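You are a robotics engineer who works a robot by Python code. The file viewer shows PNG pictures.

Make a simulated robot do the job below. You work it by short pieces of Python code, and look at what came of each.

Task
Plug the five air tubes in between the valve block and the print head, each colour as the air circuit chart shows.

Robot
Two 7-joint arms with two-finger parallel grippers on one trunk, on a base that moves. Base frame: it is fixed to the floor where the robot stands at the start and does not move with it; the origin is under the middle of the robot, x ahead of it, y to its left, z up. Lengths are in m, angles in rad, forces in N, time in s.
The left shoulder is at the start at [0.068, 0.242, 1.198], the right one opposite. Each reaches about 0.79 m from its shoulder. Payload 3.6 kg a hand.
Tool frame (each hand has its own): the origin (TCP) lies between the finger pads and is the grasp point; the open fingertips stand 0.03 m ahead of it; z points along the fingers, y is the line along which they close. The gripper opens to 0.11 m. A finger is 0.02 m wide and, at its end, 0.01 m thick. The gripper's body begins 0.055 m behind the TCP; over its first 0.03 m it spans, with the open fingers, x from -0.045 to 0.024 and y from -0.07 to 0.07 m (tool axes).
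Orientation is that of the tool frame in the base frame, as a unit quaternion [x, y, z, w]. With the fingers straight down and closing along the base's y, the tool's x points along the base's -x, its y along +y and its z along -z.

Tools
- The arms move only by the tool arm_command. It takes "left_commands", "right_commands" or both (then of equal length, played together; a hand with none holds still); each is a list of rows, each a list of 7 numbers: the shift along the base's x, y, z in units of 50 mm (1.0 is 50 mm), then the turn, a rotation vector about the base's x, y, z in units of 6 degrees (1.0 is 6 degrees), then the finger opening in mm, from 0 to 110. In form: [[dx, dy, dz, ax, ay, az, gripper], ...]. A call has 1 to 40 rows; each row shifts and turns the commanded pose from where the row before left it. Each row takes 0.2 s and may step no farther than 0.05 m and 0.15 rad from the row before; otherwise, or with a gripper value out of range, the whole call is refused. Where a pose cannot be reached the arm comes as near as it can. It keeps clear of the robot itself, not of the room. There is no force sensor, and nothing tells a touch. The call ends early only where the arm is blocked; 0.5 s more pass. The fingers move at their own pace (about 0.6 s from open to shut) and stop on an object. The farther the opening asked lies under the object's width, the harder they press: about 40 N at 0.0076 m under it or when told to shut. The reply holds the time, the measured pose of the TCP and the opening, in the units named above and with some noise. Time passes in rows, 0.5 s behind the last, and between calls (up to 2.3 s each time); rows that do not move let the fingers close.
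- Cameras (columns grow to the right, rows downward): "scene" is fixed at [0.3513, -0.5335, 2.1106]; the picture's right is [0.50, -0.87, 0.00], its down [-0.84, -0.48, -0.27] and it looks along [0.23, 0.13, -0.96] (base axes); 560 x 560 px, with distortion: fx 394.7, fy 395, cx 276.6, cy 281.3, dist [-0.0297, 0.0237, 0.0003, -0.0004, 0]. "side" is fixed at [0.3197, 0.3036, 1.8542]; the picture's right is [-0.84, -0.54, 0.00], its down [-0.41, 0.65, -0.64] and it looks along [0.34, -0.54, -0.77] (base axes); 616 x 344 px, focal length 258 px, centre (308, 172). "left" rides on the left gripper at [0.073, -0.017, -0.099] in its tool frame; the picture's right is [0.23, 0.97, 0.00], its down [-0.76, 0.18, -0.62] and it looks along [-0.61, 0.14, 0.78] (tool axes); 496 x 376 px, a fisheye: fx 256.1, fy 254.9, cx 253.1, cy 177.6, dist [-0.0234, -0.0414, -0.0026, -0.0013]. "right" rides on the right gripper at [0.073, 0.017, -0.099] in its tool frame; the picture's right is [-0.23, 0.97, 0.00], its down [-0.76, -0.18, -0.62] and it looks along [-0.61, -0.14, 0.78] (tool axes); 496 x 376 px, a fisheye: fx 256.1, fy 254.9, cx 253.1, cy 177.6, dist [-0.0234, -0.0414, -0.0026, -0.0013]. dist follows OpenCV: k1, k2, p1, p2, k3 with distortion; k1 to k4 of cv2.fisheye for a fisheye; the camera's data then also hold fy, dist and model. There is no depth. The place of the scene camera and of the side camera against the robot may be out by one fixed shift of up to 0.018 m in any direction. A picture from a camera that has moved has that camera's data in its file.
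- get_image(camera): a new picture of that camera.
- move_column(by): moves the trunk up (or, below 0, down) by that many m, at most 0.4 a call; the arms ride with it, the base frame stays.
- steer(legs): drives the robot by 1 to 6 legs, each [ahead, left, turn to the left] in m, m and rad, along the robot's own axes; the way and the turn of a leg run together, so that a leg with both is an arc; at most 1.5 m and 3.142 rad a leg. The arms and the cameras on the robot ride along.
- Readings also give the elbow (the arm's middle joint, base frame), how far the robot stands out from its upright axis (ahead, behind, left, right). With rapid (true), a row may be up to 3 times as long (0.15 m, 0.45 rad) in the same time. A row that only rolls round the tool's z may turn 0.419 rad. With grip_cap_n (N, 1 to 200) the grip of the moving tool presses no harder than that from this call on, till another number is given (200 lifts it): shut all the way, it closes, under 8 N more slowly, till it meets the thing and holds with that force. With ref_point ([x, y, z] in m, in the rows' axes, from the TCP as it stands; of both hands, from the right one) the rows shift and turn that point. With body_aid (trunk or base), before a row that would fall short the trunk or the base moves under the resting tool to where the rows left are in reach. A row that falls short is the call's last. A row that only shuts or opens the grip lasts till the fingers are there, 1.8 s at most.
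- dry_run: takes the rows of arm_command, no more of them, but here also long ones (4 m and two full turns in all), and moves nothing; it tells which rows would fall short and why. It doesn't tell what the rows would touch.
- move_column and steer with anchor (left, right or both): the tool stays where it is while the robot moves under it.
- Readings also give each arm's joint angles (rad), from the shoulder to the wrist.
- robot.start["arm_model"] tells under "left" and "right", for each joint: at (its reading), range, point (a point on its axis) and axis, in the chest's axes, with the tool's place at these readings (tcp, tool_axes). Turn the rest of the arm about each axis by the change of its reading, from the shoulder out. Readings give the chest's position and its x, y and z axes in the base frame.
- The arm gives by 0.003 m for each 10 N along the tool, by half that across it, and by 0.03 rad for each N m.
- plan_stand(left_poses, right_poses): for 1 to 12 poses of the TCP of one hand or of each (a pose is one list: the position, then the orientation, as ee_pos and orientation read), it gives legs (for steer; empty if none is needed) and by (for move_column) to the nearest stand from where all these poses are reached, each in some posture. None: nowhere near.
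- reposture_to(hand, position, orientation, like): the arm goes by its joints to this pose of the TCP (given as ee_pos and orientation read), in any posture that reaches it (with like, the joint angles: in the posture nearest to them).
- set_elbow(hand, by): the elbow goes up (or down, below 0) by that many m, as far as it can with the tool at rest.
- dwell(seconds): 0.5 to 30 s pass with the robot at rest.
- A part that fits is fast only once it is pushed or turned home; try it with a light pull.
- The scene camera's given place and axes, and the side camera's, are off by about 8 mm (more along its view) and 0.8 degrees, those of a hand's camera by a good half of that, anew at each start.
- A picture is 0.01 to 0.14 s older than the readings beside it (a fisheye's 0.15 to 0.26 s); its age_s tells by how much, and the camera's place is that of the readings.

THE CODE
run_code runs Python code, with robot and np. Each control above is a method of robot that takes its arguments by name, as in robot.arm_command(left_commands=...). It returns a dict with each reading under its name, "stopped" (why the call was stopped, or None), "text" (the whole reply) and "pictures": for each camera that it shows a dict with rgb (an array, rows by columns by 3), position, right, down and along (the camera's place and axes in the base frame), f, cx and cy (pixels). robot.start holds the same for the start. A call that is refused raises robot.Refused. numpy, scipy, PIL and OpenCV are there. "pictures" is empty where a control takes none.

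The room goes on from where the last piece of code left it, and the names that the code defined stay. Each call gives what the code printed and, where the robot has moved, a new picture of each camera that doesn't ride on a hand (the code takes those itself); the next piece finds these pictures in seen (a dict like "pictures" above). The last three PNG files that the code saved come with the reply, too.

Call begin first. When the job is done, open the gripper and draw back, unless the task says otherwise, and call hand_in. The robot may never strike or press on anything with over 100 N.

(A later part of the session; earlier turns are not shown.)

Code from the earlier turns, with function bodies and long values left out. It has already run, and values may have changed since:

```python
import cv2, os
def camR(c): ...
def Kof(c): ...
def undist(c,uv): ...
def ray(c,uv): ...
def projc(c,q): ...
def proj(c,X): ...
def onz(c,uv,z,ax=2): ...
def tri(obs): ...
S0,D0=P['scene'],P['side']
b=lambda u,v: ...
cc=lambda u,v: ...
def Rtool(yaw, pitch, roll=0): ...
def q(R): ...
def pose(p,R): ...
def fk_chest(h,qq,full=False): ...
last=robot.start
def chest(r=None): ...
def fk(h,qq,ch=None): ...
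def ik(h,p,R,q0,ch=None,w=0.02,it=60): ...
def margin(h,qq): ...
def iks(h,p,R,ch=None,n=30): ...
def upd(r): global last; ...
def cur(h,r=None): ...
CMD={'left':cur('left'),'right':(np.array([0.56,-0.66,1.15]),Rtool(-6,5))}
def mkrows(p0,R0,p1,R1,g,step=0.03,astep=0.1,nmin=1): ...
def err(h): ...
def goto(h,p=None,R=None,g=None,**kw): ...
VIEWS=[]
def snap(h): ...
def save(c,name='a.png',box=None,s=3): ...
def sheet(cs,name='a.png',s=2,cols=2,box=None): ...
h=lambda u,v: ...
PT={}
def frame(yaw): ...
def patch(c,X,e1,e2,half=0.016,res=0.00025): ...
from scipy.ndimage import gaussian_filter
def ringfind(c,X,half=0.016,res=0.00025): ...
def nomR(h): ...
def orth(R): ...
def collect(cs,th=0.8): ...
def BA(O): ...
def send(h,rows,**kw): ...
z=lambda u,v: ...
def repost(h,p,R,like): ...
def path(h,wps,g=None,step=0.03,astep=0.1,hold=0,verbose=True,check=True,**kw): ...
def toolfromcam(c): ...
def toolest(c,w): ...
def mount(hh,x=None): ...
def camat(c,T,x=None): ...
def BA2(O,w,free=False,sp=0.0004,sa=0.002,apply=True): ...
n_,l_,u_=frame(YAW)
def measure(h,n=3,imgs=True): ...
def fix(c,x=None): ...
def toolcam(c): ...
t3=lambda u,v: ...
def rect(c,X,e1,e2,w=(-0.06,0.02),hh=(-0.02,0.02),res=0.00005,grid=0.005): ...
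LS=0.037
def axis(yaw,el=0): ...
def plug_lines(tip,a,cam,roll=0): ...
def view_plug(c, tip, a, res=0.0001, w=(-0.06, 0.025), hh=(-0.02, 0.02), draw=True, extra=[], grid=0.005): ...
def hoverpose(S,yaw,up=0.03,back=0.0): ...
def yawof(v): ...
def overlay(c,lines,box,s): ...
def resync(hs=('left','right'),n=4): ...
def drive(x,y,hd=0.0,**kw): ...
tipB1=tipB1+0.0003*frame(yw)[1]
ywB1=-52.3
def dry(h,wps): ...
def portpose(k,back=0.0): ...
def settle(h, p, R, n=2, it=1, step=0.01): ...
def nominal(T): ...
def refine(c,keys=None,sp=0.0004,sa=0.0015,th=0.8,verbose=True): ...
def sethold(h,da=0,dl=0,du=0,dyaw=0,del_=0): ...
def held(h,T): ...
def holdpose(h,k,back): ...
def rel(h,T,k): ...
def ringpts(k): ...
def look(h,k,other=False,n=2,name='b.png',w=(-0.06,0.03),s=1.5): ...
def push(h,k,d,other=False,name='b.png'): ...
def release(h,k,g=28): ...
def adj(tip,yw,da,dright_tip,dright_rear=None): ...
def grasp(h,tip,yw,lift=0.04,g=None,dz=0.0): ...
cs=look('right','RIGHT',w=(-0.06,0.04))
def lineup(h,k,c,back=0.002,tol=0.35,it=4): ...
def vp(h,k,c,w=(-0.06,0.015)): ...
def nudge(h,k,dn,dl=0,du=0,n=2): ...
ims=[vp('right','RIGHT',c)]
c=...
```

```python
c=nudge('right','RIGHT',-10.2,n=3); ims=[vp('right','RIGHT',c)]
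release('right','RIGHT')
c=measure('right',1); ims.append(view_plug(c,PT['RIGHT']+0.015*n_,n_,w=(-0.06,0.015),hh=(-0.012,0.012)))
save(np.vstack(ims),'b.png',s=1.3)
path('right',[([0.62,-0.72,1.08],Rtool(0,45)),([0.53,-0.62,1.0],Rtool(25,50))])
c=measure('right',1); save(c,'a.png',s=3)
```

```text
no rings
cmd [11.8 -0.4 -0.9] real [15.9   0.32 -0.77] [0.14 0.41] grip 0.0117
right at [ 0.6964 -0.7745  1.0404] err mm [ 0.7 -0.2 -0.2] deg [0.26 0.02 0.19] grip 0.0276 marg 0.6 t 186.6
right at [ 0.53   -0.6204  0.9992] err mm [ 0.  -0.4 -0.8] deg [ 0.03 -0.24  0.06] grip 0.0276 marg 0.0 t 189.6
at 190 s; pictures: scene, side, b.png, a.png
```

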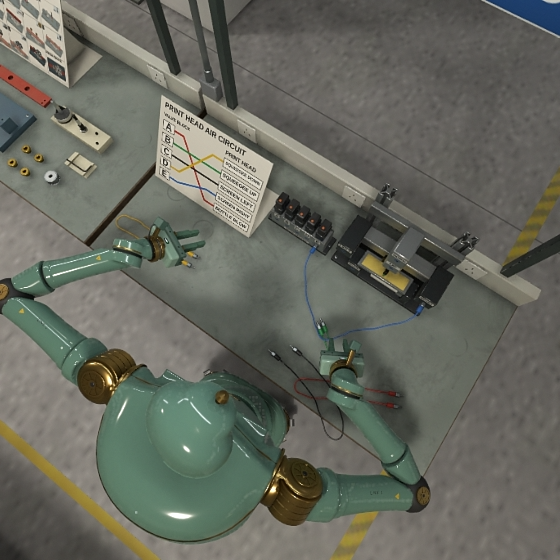

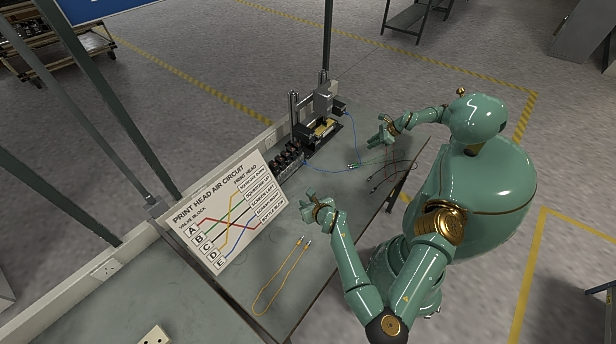

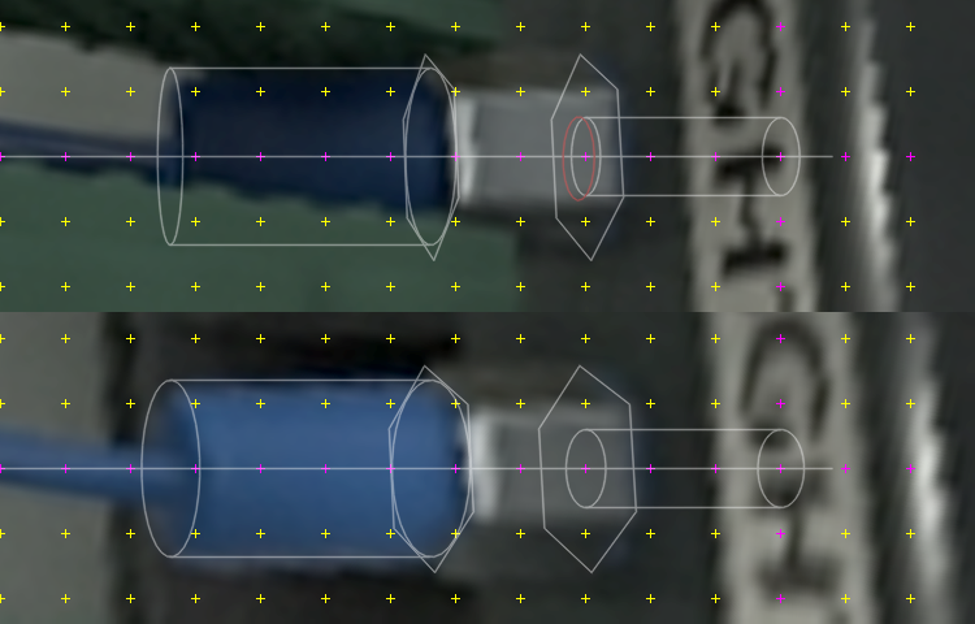

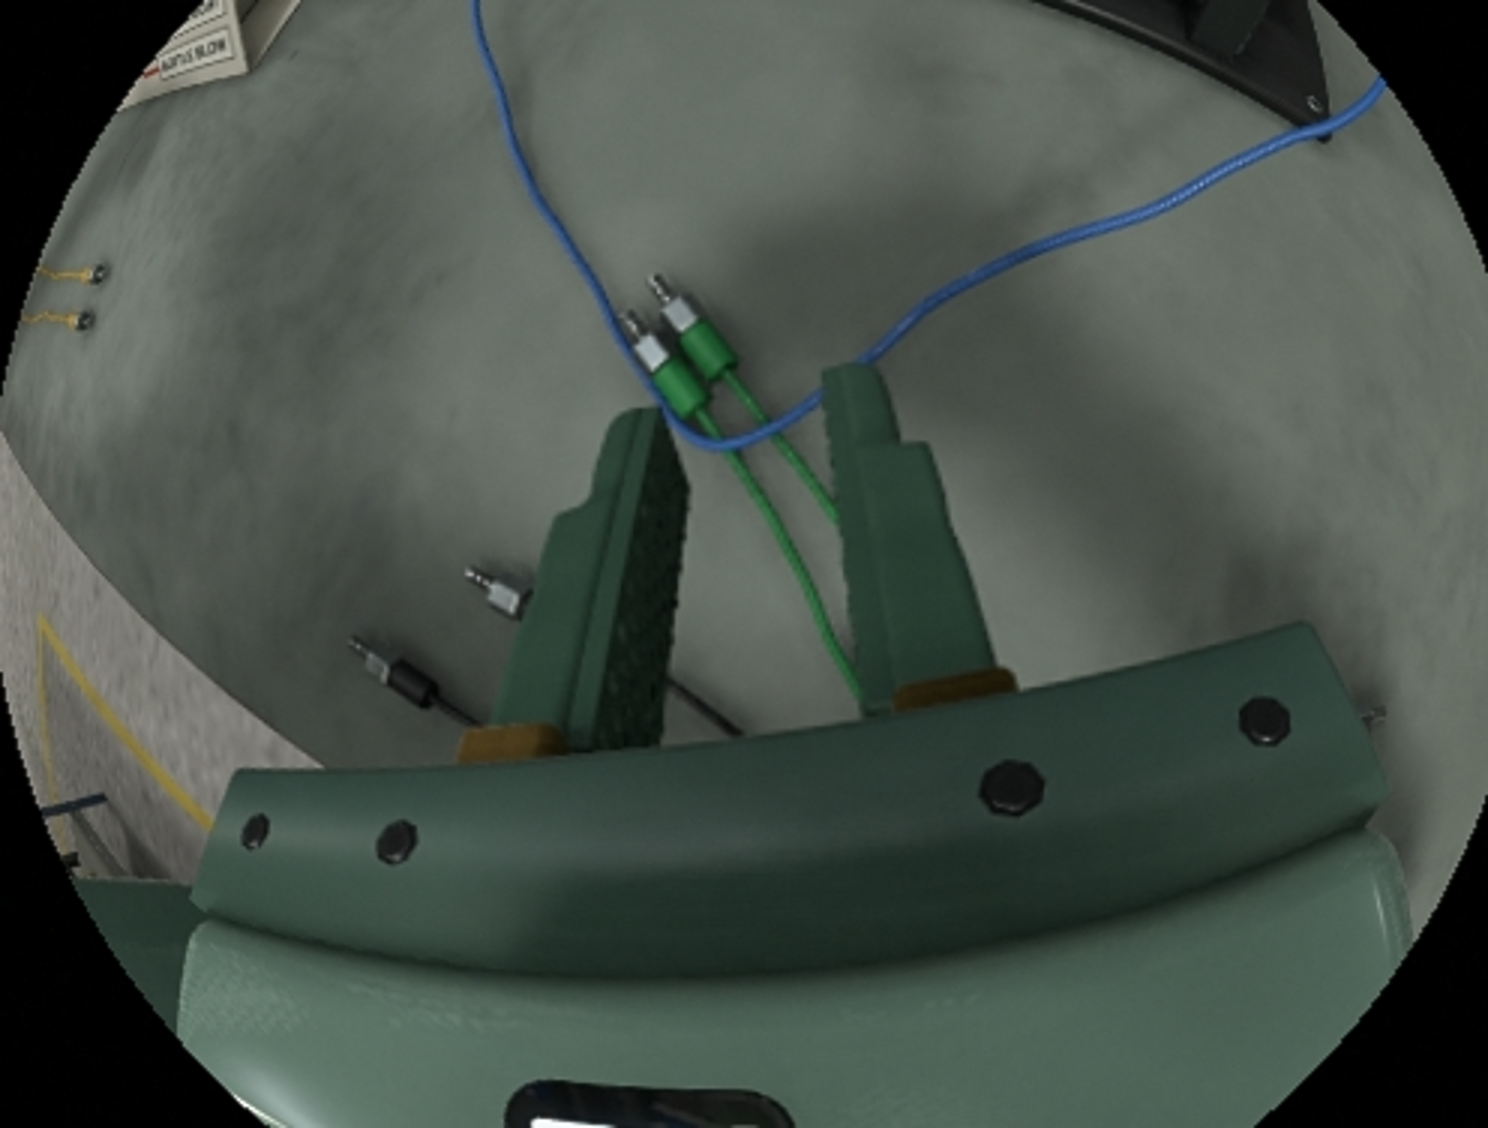

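```python
def topmap(c,x0=0.28,x1=0.85,y0=-1.05,y1=-0.2,res=0.0006,z=0.854):
    xs=np.arange(x1,x0,-res); ys=np.arange(y1,y0,-res); Y,X=np.meshgrid(ys,xs)
    W=np.stack([X,Y,X*0+z],-1).reshape(-1,3)
    uv=proj(c,W).reshape(X.shape+(2,)).astype(np.float32)
    im=cv2.remap(c['rgb'],uv[...,0],uv[...,1],cv2.INTER_CUBIC); im=(255*(im/255.)**0.8).astype(np.uint8)
    for x in np.arange(np.ceil(x0*20),x1*20)/20:
        for y in np.arange(np.ceil(y0*20),y1*20)/20:
            cv2.drawMarker(im,(int((y1-y)/res),int((x1-x)/res)),(255,255,0),cv2.MARKER_CROSS,7,1)
        cv2.putText(im,'%.2f'%x,(2,int((x1-x)/res)+4),0,0.45,(255,255,255),1,cv2.LINE_AA)
    for y in np.arange(np.ceil(y0*20),y1*20)/20: cv2.putText(im,'%.2f'%y,(int((y1-y)/res)-22,12),0,0.45,(255,255,255),1,cv2.LINE_AA)
    return im
cA=c
print(last['right_joint angles'])
for R in [Rtool(0,60)]:
  for p in [[0.47,-0.7,1.05],[0.52,-0.7,1.1]]:
    print(p,[(s.round(2),margin('right',s).min().round(2)) for s in iks('right',p,R,n=10)[:2]])
# scene camera correction from known points
Wp=np.array([tipB1-LS*axis(ywB1),[0.5629,-0.5041,0.8575]-LS*axis(58.5),[0.593,-0.5249,0.8575]-LS*axis(58)])
Up=np.array([b(710,281),b(843,544),b(880,527)])
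print(onz(S0,Up,0.8575)-Wp)
save(topmap(seen['scene']),'a.png',s=1)
save(topmap(fix(VIEWS[19]),x1=0.7,y1=-0.4,res=0.0005),'b.png',s=1)
```

```text
[0.731, 1.054, -0.712, 2.512, 1.279, -1.632, -1.899]
[0.47, -0.7, 1.05] []
[0.52, -0.7, 1.1] [(array([ 1.09,  1.11, -0.57,  2.46, -2.76,  2.31,  0.22]), np.float64(0.05)), (array([ 1.03,  1.06, -0.48,  2.46,  2.14, -2.43, -1.16]), np.float64(0.05))]
[[ 0.0093 -0.0044 -0.    ]
 [ 0.0081 -0.0067 -0.    ]
 [ 0.0047 -0.0052 -0.    ]]
at 190 s; pictures: a.png, b.png
```

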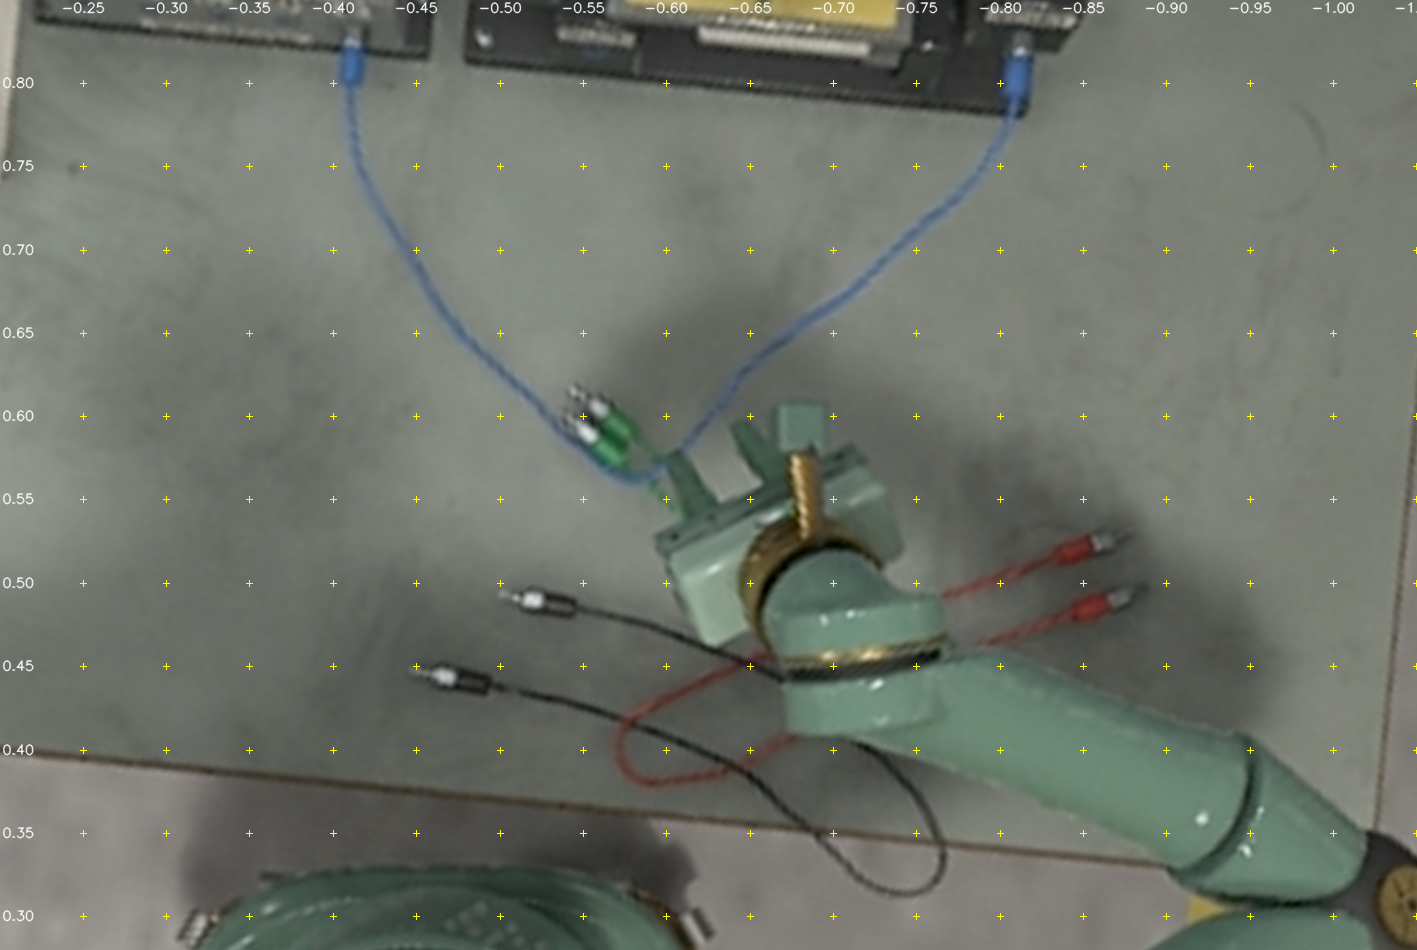

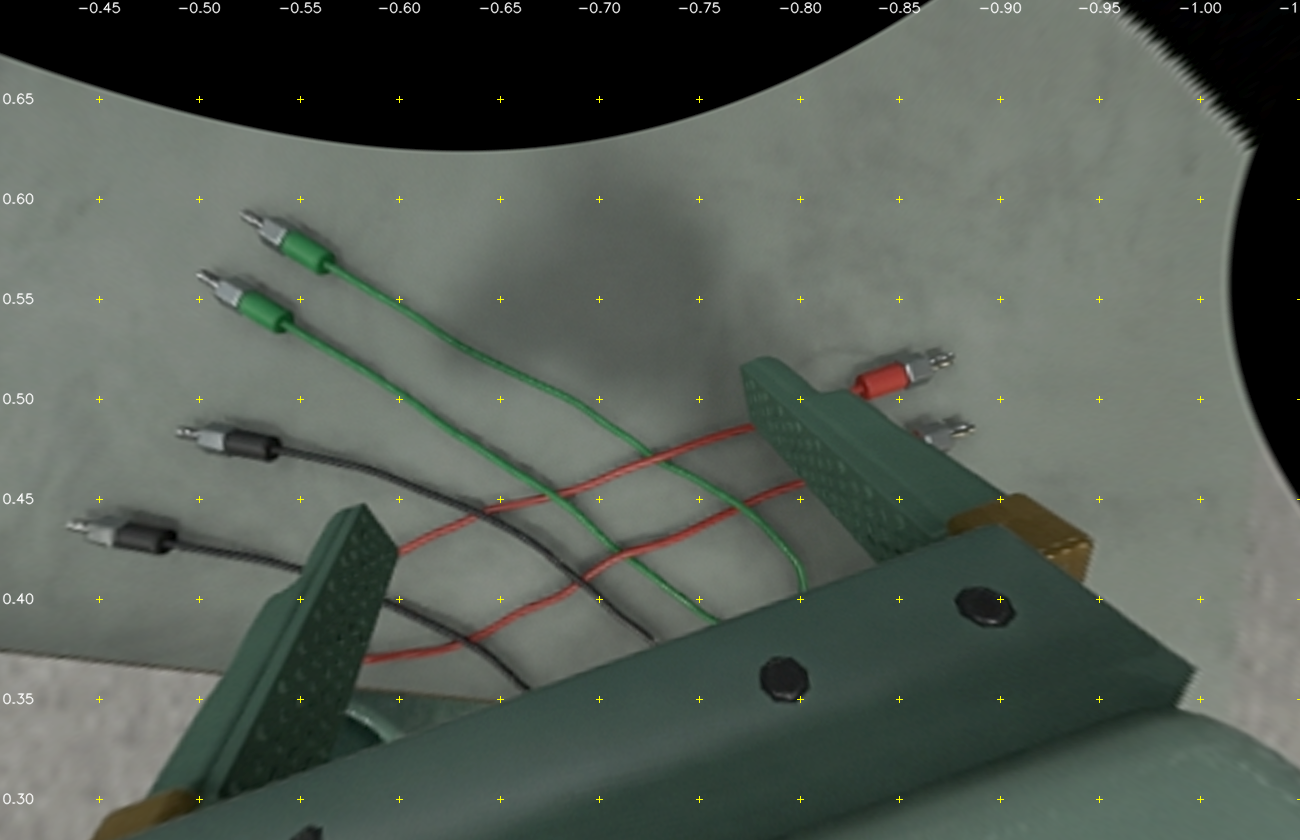

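```python
goto('right',[0.60,-0.64,1.03],Rtool(0,55))
drive(0.04,-0.42)
path('right',[([0.58,-0.60,0.97],Rtool(-40,70))],g=30)
cB=measure('right',2); print(last['right_joint angles'])
def colmask(im,col):
    im=im.astype(int); r,g,b=im[...,0],im[...,1],im[...,2]
    return {'blue':(b-r>30)&(b-g>18),'red':(r-g>40),'green':(g-r>35)&(g-b>28),'yellow':(r-b>50)&(g-b>30)}[col]
from scipy.ndimage import distance_transform_edt,map_coordinates
def depth_on(c1,uv,c2,col,zs=np.arange(0.85,0.95,0.0005)):
    m=colmask(c2['rgb'],col); D=distance_transform_edt(~m)-distance_transform_edt(m)
    X=np.array([onz(c1,uv,z) for z in zs]); p=proj(c2,X); d=map_coordinates(gaussian_filter(D,1),[p[:,1],p[:,0]],order=1,cval=99)
    return X[d.argmin()],d.min()
for uv in [(510,150),(570,245),(630,350),(722,445),(800,412),(890,343),(930,305),(1000,266),(1100,228)]:
    print(uv,*depth_on(cA,t3(*uv),cB,'blue'))
save(cB,'a.png',s=2.5)
```

```text
right at [ 0.5997 -0.6392  1.0321] err mm [-0.3  0.8  2.1] deg [ 0.14 -0.28 -0.07] grip 0.0276 marg 0.25 t 191.5
base [0.0375, -0.4216, -0.004] None [ 0.508  -0.1267  1.0805] [ 0.5257 -0.6479  1.0323]
right at [ 0.5796 -0.6001  0.9698] err mm [-0.4 -0.1 -0.2] deg [ 0.17 -0.05 -0.12] grip 0.0298 marg 0.47 t 196.7
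[1.272, 0.501, -1.138, 1.707, 1.759, -2.386, -0.562]
(510, 150) [ 0.6619 -0.449   0.85  ] -1.5098365376988303
(570, 245) [ 0.6183 -0.4971  0.8535] -1.5015338477413545
(630, 350) [ 0.5747 -0.5481  0.886 ] 11.506702371314562
(722, 445) [ 0.553  -0.5808  0.8635] -1.6446385425212835
(800, 412) [ 0.5689 -0.605   0.872 ] -1.2797398886156799
(890, 343) [ 0.5962 -0.6285  0.881 ] -1.9881512097399678
(930, 305) [ 0.6088 -0.6381  0.8905] -1.9224532755001662
(1000, 266) [ 0.6235 -0.6562  0.9005] -2.3395767624884956
(1100, 228) [ 0.6387 -0.6822  0.9155] -2.611543512816321
at 198 s; pictures: scene, side, a.png
```

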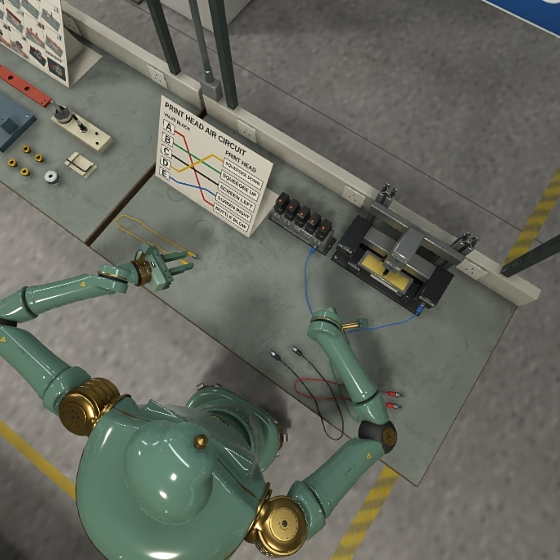

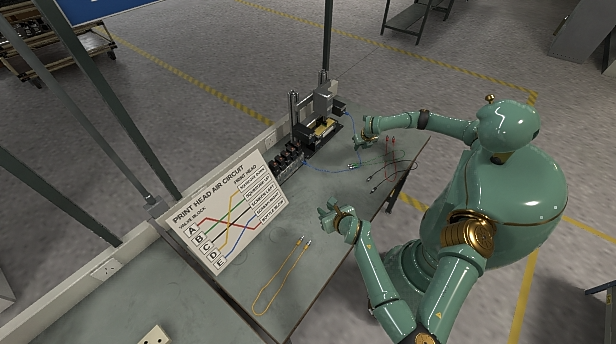

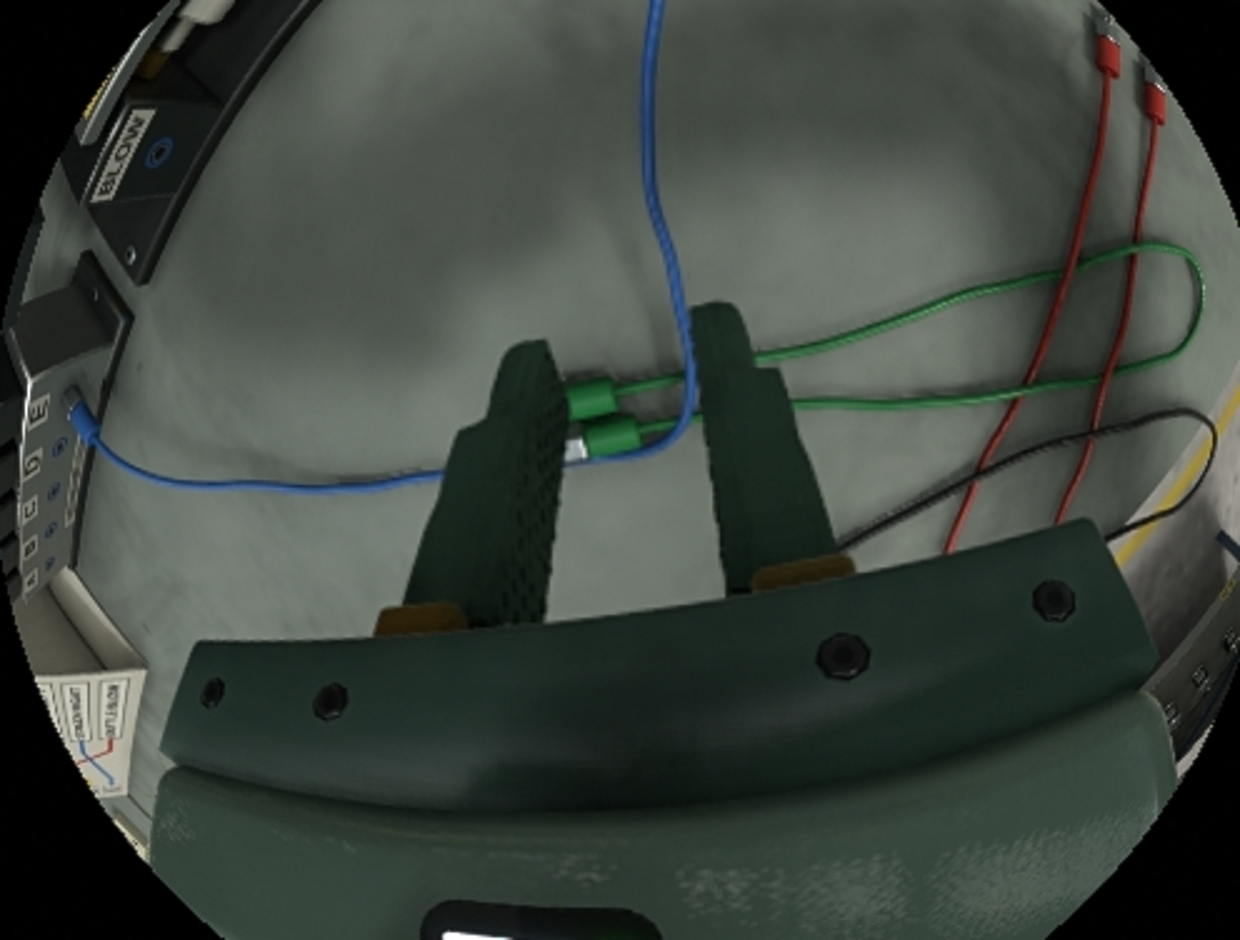

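```python
R=Rtool(-40,70); Xp=np.array([0.584,-0.618,0.877]); off=R@np.array([0,0,0.021])
path('right',[(Xp-off+[0,0,0.04],R),(Xp-off,R)],g=26,step=0.012)
c1=measure('right',1)
goto('right',g=2,hold=2,check=False)
c2=measure('right',1)
goto('right',Xp-off+[0.01,0,0.06],step=0.01)
c3=measure('right',1)
sheet([c1,c2,c3],cols=3,s=1.3)
```

```text
right at [ 0.5783 -0.614   0.8962] err mm [-0.2 -0.6 -0.5] deg [0.24 0.19 0.02] grip 0.0259 marg 0.67 t 199.6
right at [ 0.5775 -0.6142  0.8963] err mm [-1.  -0.8 -0.4] deg [0.24 0.19 0.02] grip 0.0027 marg 0.67 t 201.1
right at [ 0.5882 -0.6121  0.9553] err mm [-0.3  1.3 -1.4] deg [0.24 0.19 0.02] grip 0.0027 marg 0.52 t 203.4
at 204 s; pictures: scene, side, a.png
```

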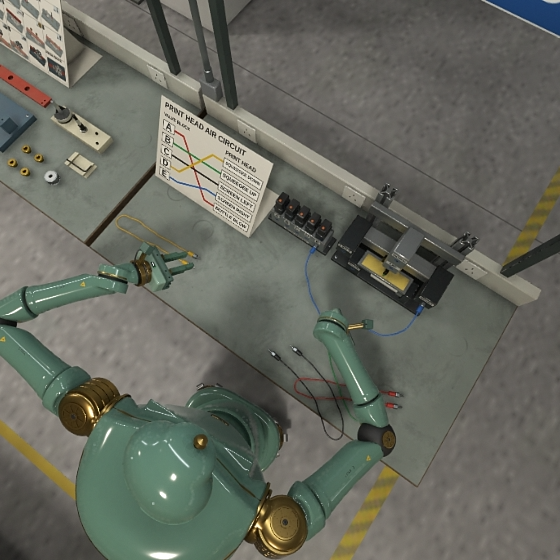

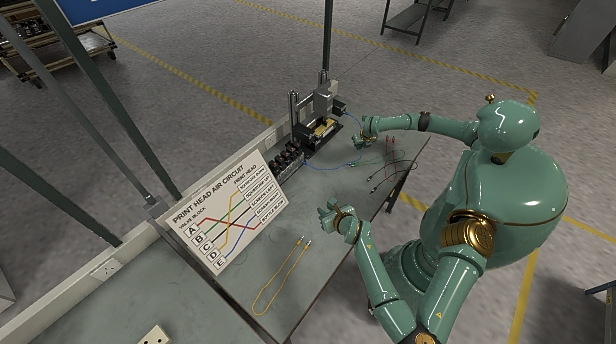

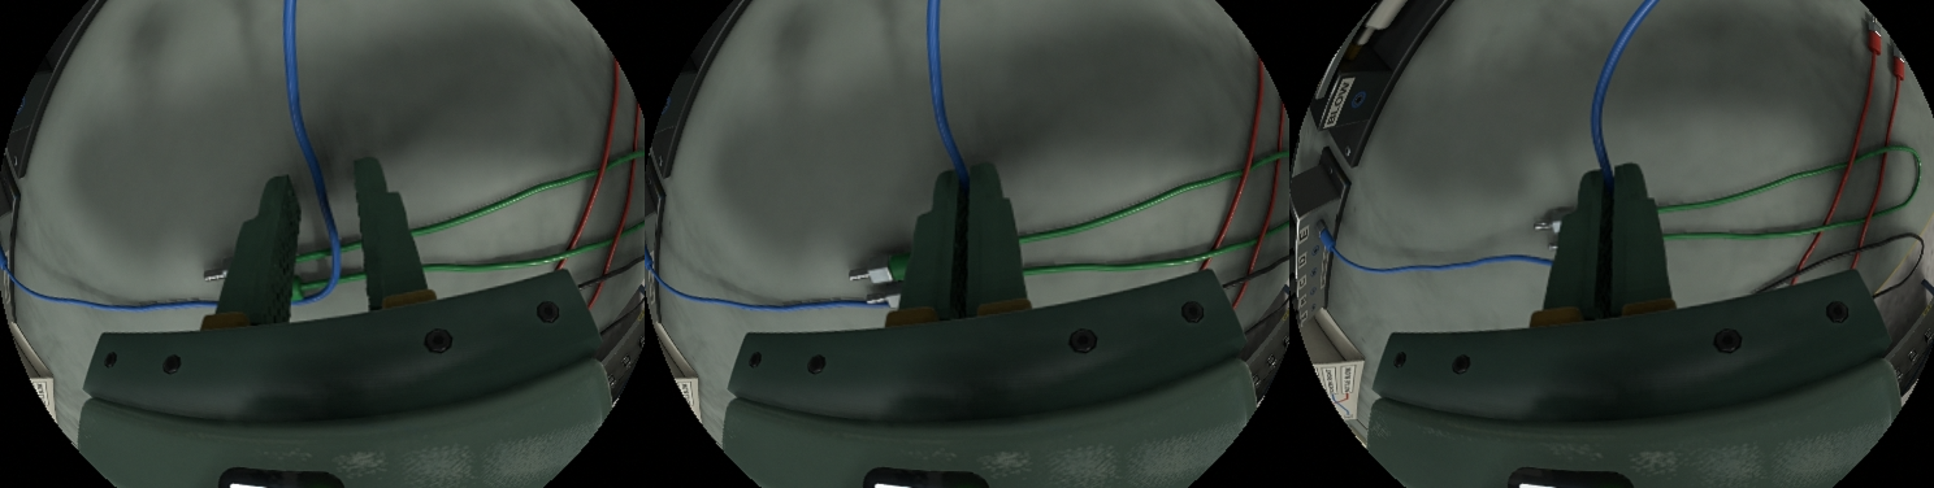

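```python
X2=np.array([0.662,-0.675,0.868])
path('right',[(Xp-off+[0.02,-0.01,0.09],R),(X2-off+[0,0,0.08],R),(X2-off,R)],step=0.012)
c1=measure('right',1)
goto('right',g=30,hold=2,check=False)
c2=measure('right',1)
path('right',[(X2-off+[-0.01,0.008,0.07],R),([0.58,-0.6,1.0],Rtool(-10,60))],step=0.015)
c3=measure('right',1)
sheet([c1,c2,c3],cols=3,s=1.3)
```

```text
right at [ 0.6566 -0.671   0.8878] err mm [ 0.1 -0.6  0.1] deg [0.24 0.19 0.02] grip 0.0027 marg 0.85 t 207.7
right at [ 0.6567 -0.6713  0.8877] err mm [ 0.2 -0.9 -0. ] deg [0.24 0.19 0.02] grip 0.0297 marg 0.85 t 209.4
right at [ 0.5797 -0.6002  0.9992] err mm [-0.3 -0.2 -0.8] deg [0.19 0.21 0.07] grip 0.0297 marg 0.58 t 212.8
at 213 s; pictures: scene, side, a.png
```

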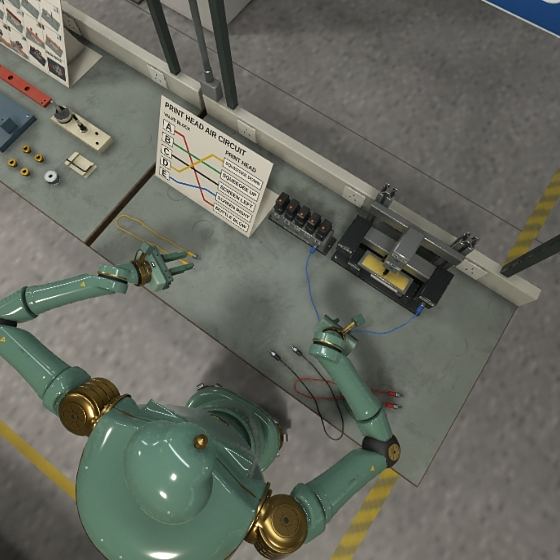

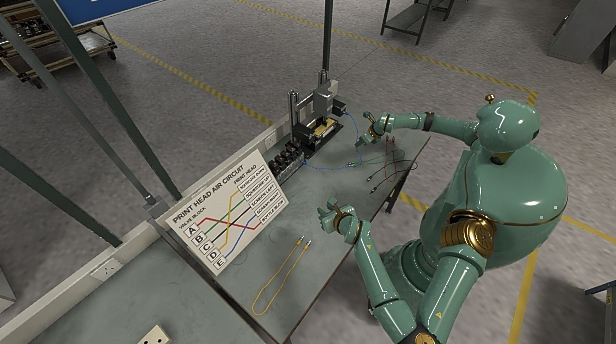

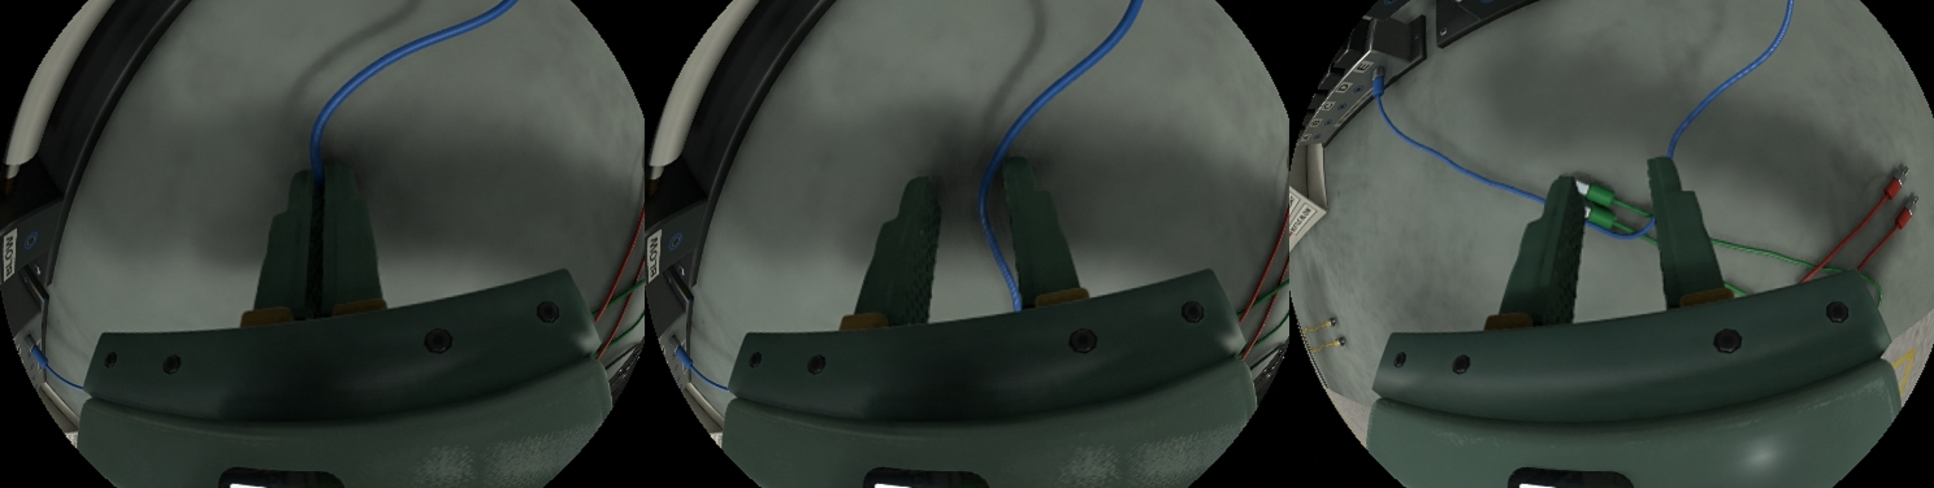

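```python
cA=c3
path('right',[([0.48,-0.72,1.02],Rtool(-20,70)),([0.385,-0.79,0.95],Rtool(-33,85))],g=24)
cB=measure('right',2); print(last['right_joint angles'])
save(cB,'a.png',s=2)
save(topmap(cB,x0=0.3,x1=0.6,y0=-0.95,y1=-0.55,res=0.0004),'b.png',s=1)
```

```text
right at [ 0.3836 -0.7927  0.9487] err mm [-1.4 -2.7 -1.3] deg [ 0.12 -0.17 -0.02] grip 0.0236 marg 0.19 t 215.9
[0.789, 1.466, -0.845, 2.323, 1.845, -1.777, -1.176]
at 217 s; pictures: scene, side, a.png, b.png
```

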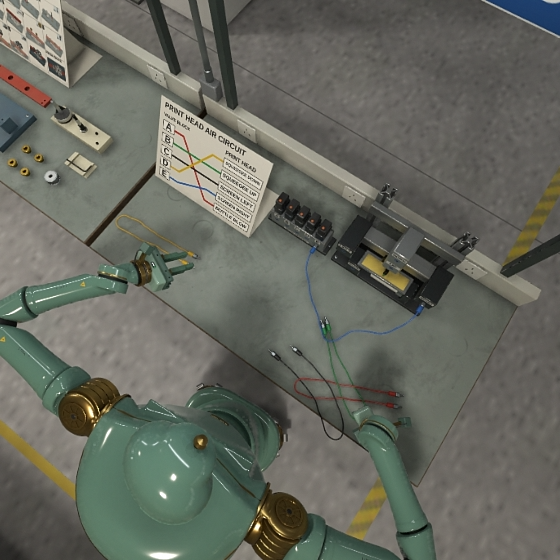

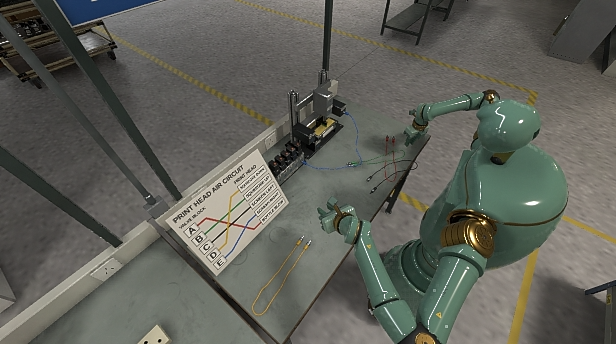

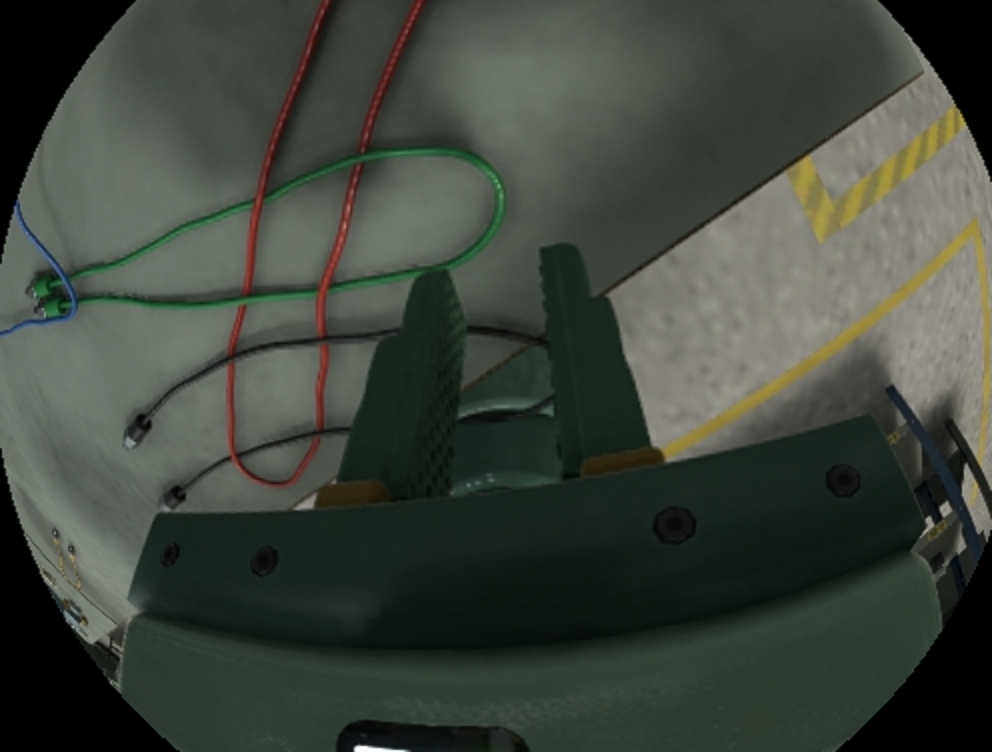

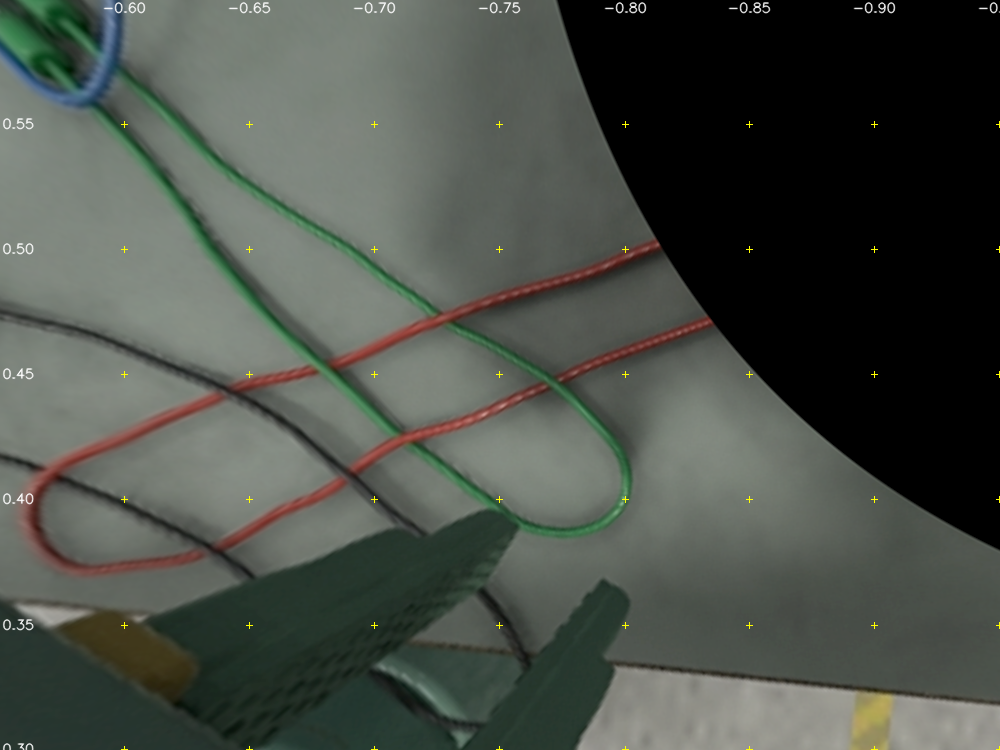

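```python
R=Rtool(-43,90); Xp=np.array([0.3945,-0.7945,0.8512+0.03])
CMD['right']=cB['T']
goto('right',Xp+[0,0,0.015],R,g=18,step=0.02)
c=measure('right',2); CMD['right']=c['T']
goto('right',Xp+[0,0,0.0005],R,step=0.005)
c1=measure('right',2); print((c1['T'][0]-Xp)*1000)
goto('right',g=1,hold=2,check=False)
goto('right',Xp+[-0.03,-0.075,0.008],step=0.008)
c2=measure('right',1)
sheet([c1,c2],s=2)
save(topmap(robot.get_image(camera='scene')['pictures']['scene'],x1=0.75,y1=-0.35),'b.png',s=1)
```

```text
right at [ 0.3949 -0.794   0.8953] err mm [ 0.4  0.5 -0.9] deg [-0.02  0.26  0.18] grip 0.0174 marg 0.35 t 217.8
right at [ 0.3942 -0.7947  0.8812] err mm [-0.3 -0.2 -0.5] deg [-0.17  0.19 -0.43] grip 0.0174 marg 0.37 t 219.8
[-0.4506  0.8985 -0.011 ]
right at [ 0.3944 -0.7944  0.8809] err mm [-0.1  0.1 -0.8] deg [-0.17  0.19 -0.43] grip 0.0023 marg 0.37 t 221.8
right at [ 0.3648 -0.8695  0.8902] err mm [ 0.3 -0.   1. ] deg [-0.17  0.19 -0.43] grip 0.0027 marg 0.41 t 224.5
at 225 s; pictures: scene, side, a.png, b.png
```

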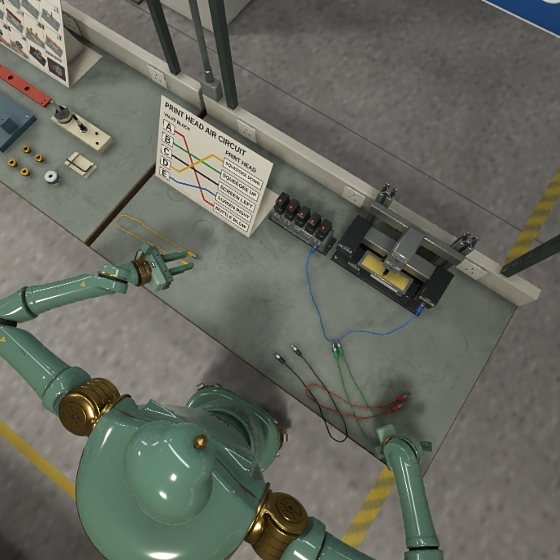

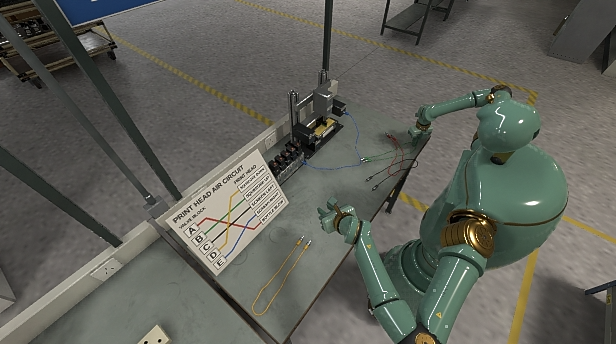

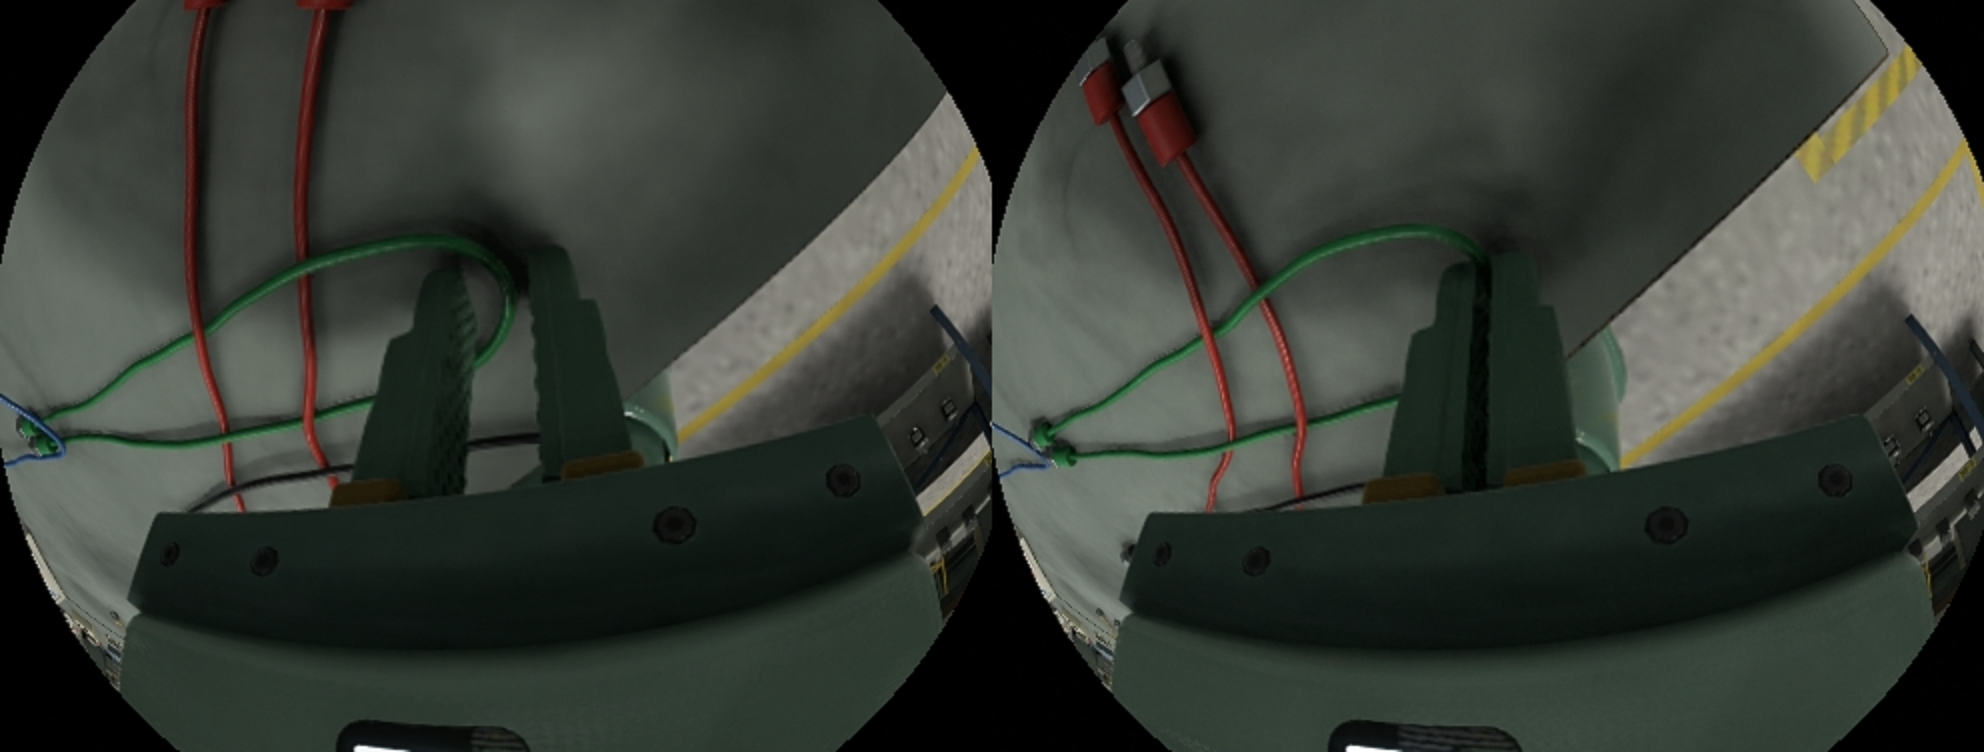

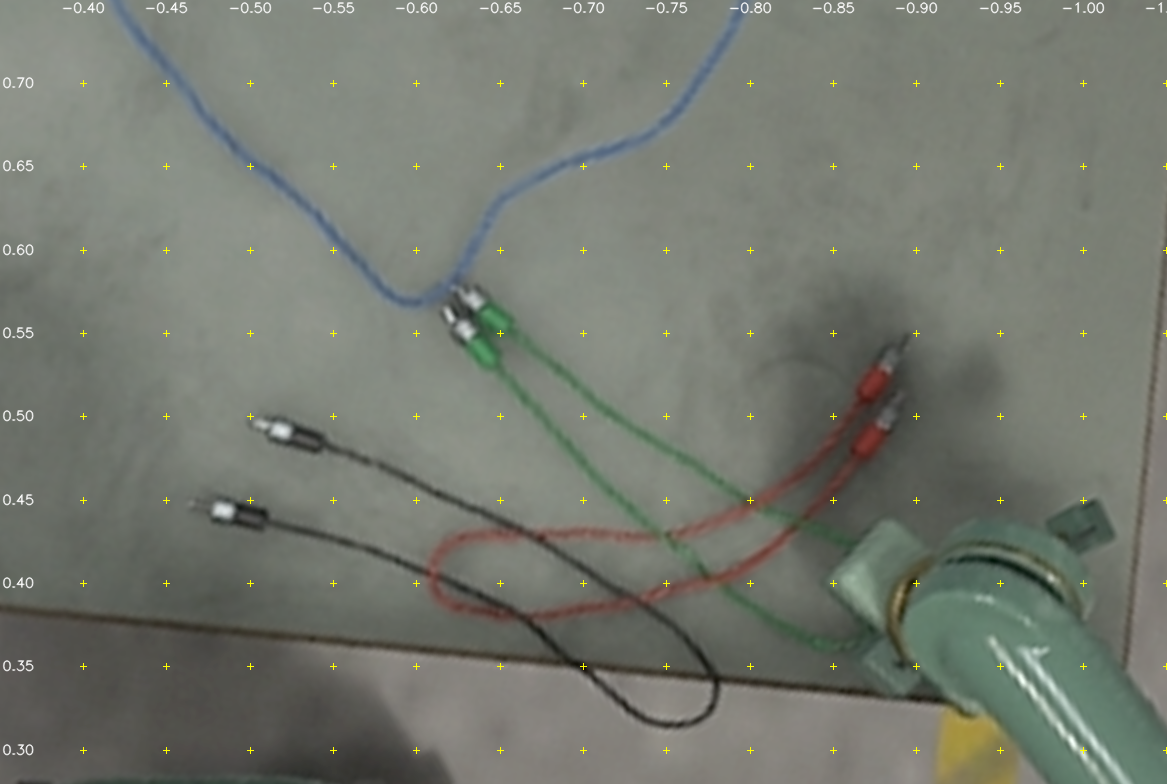

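```python
goto('right',CMD['right'][0]+[-0.03,0.04,0],step=0.008)
wp=[([0.48,-0.35,1.05],Rtool(-20,60)),([0.40,-0.56,0.95],Rtool(-10,85))]
print(dry('left',wp))
path('left',wp,g=20)
cB=measure('left',2); print(last['left_joint angles'],last['left_elbow'])
save(cB,'a.png',s=2)
save(topmap(cB,x0=0.3,x1=0.55,y0=-0.8,y1=-0.42,res=0.0004),'b.png',s=1)
```

```text
right at [ 0.3361 -0.829   0.8896] err mm [1.6 0.5 0.4] deg [-0.17  0.19 -0.43] grip 0.0023 marg 0.23 t 226.8
every row is in reach
left at [ 0.401  -0.5613  0.9534] err mm [ 1.  -1.3  3.4] deg [-0.25  0.07 -0.01] grip 0.0199 marg 0.14 t 230.8
[1.929, -0.255, -1.932, 1.562, 2.098, -1.37, -1.161] [0.3985, -0.2874, 1.2493]
at 232 s; pictures: scene, side, a.png, b.png
```

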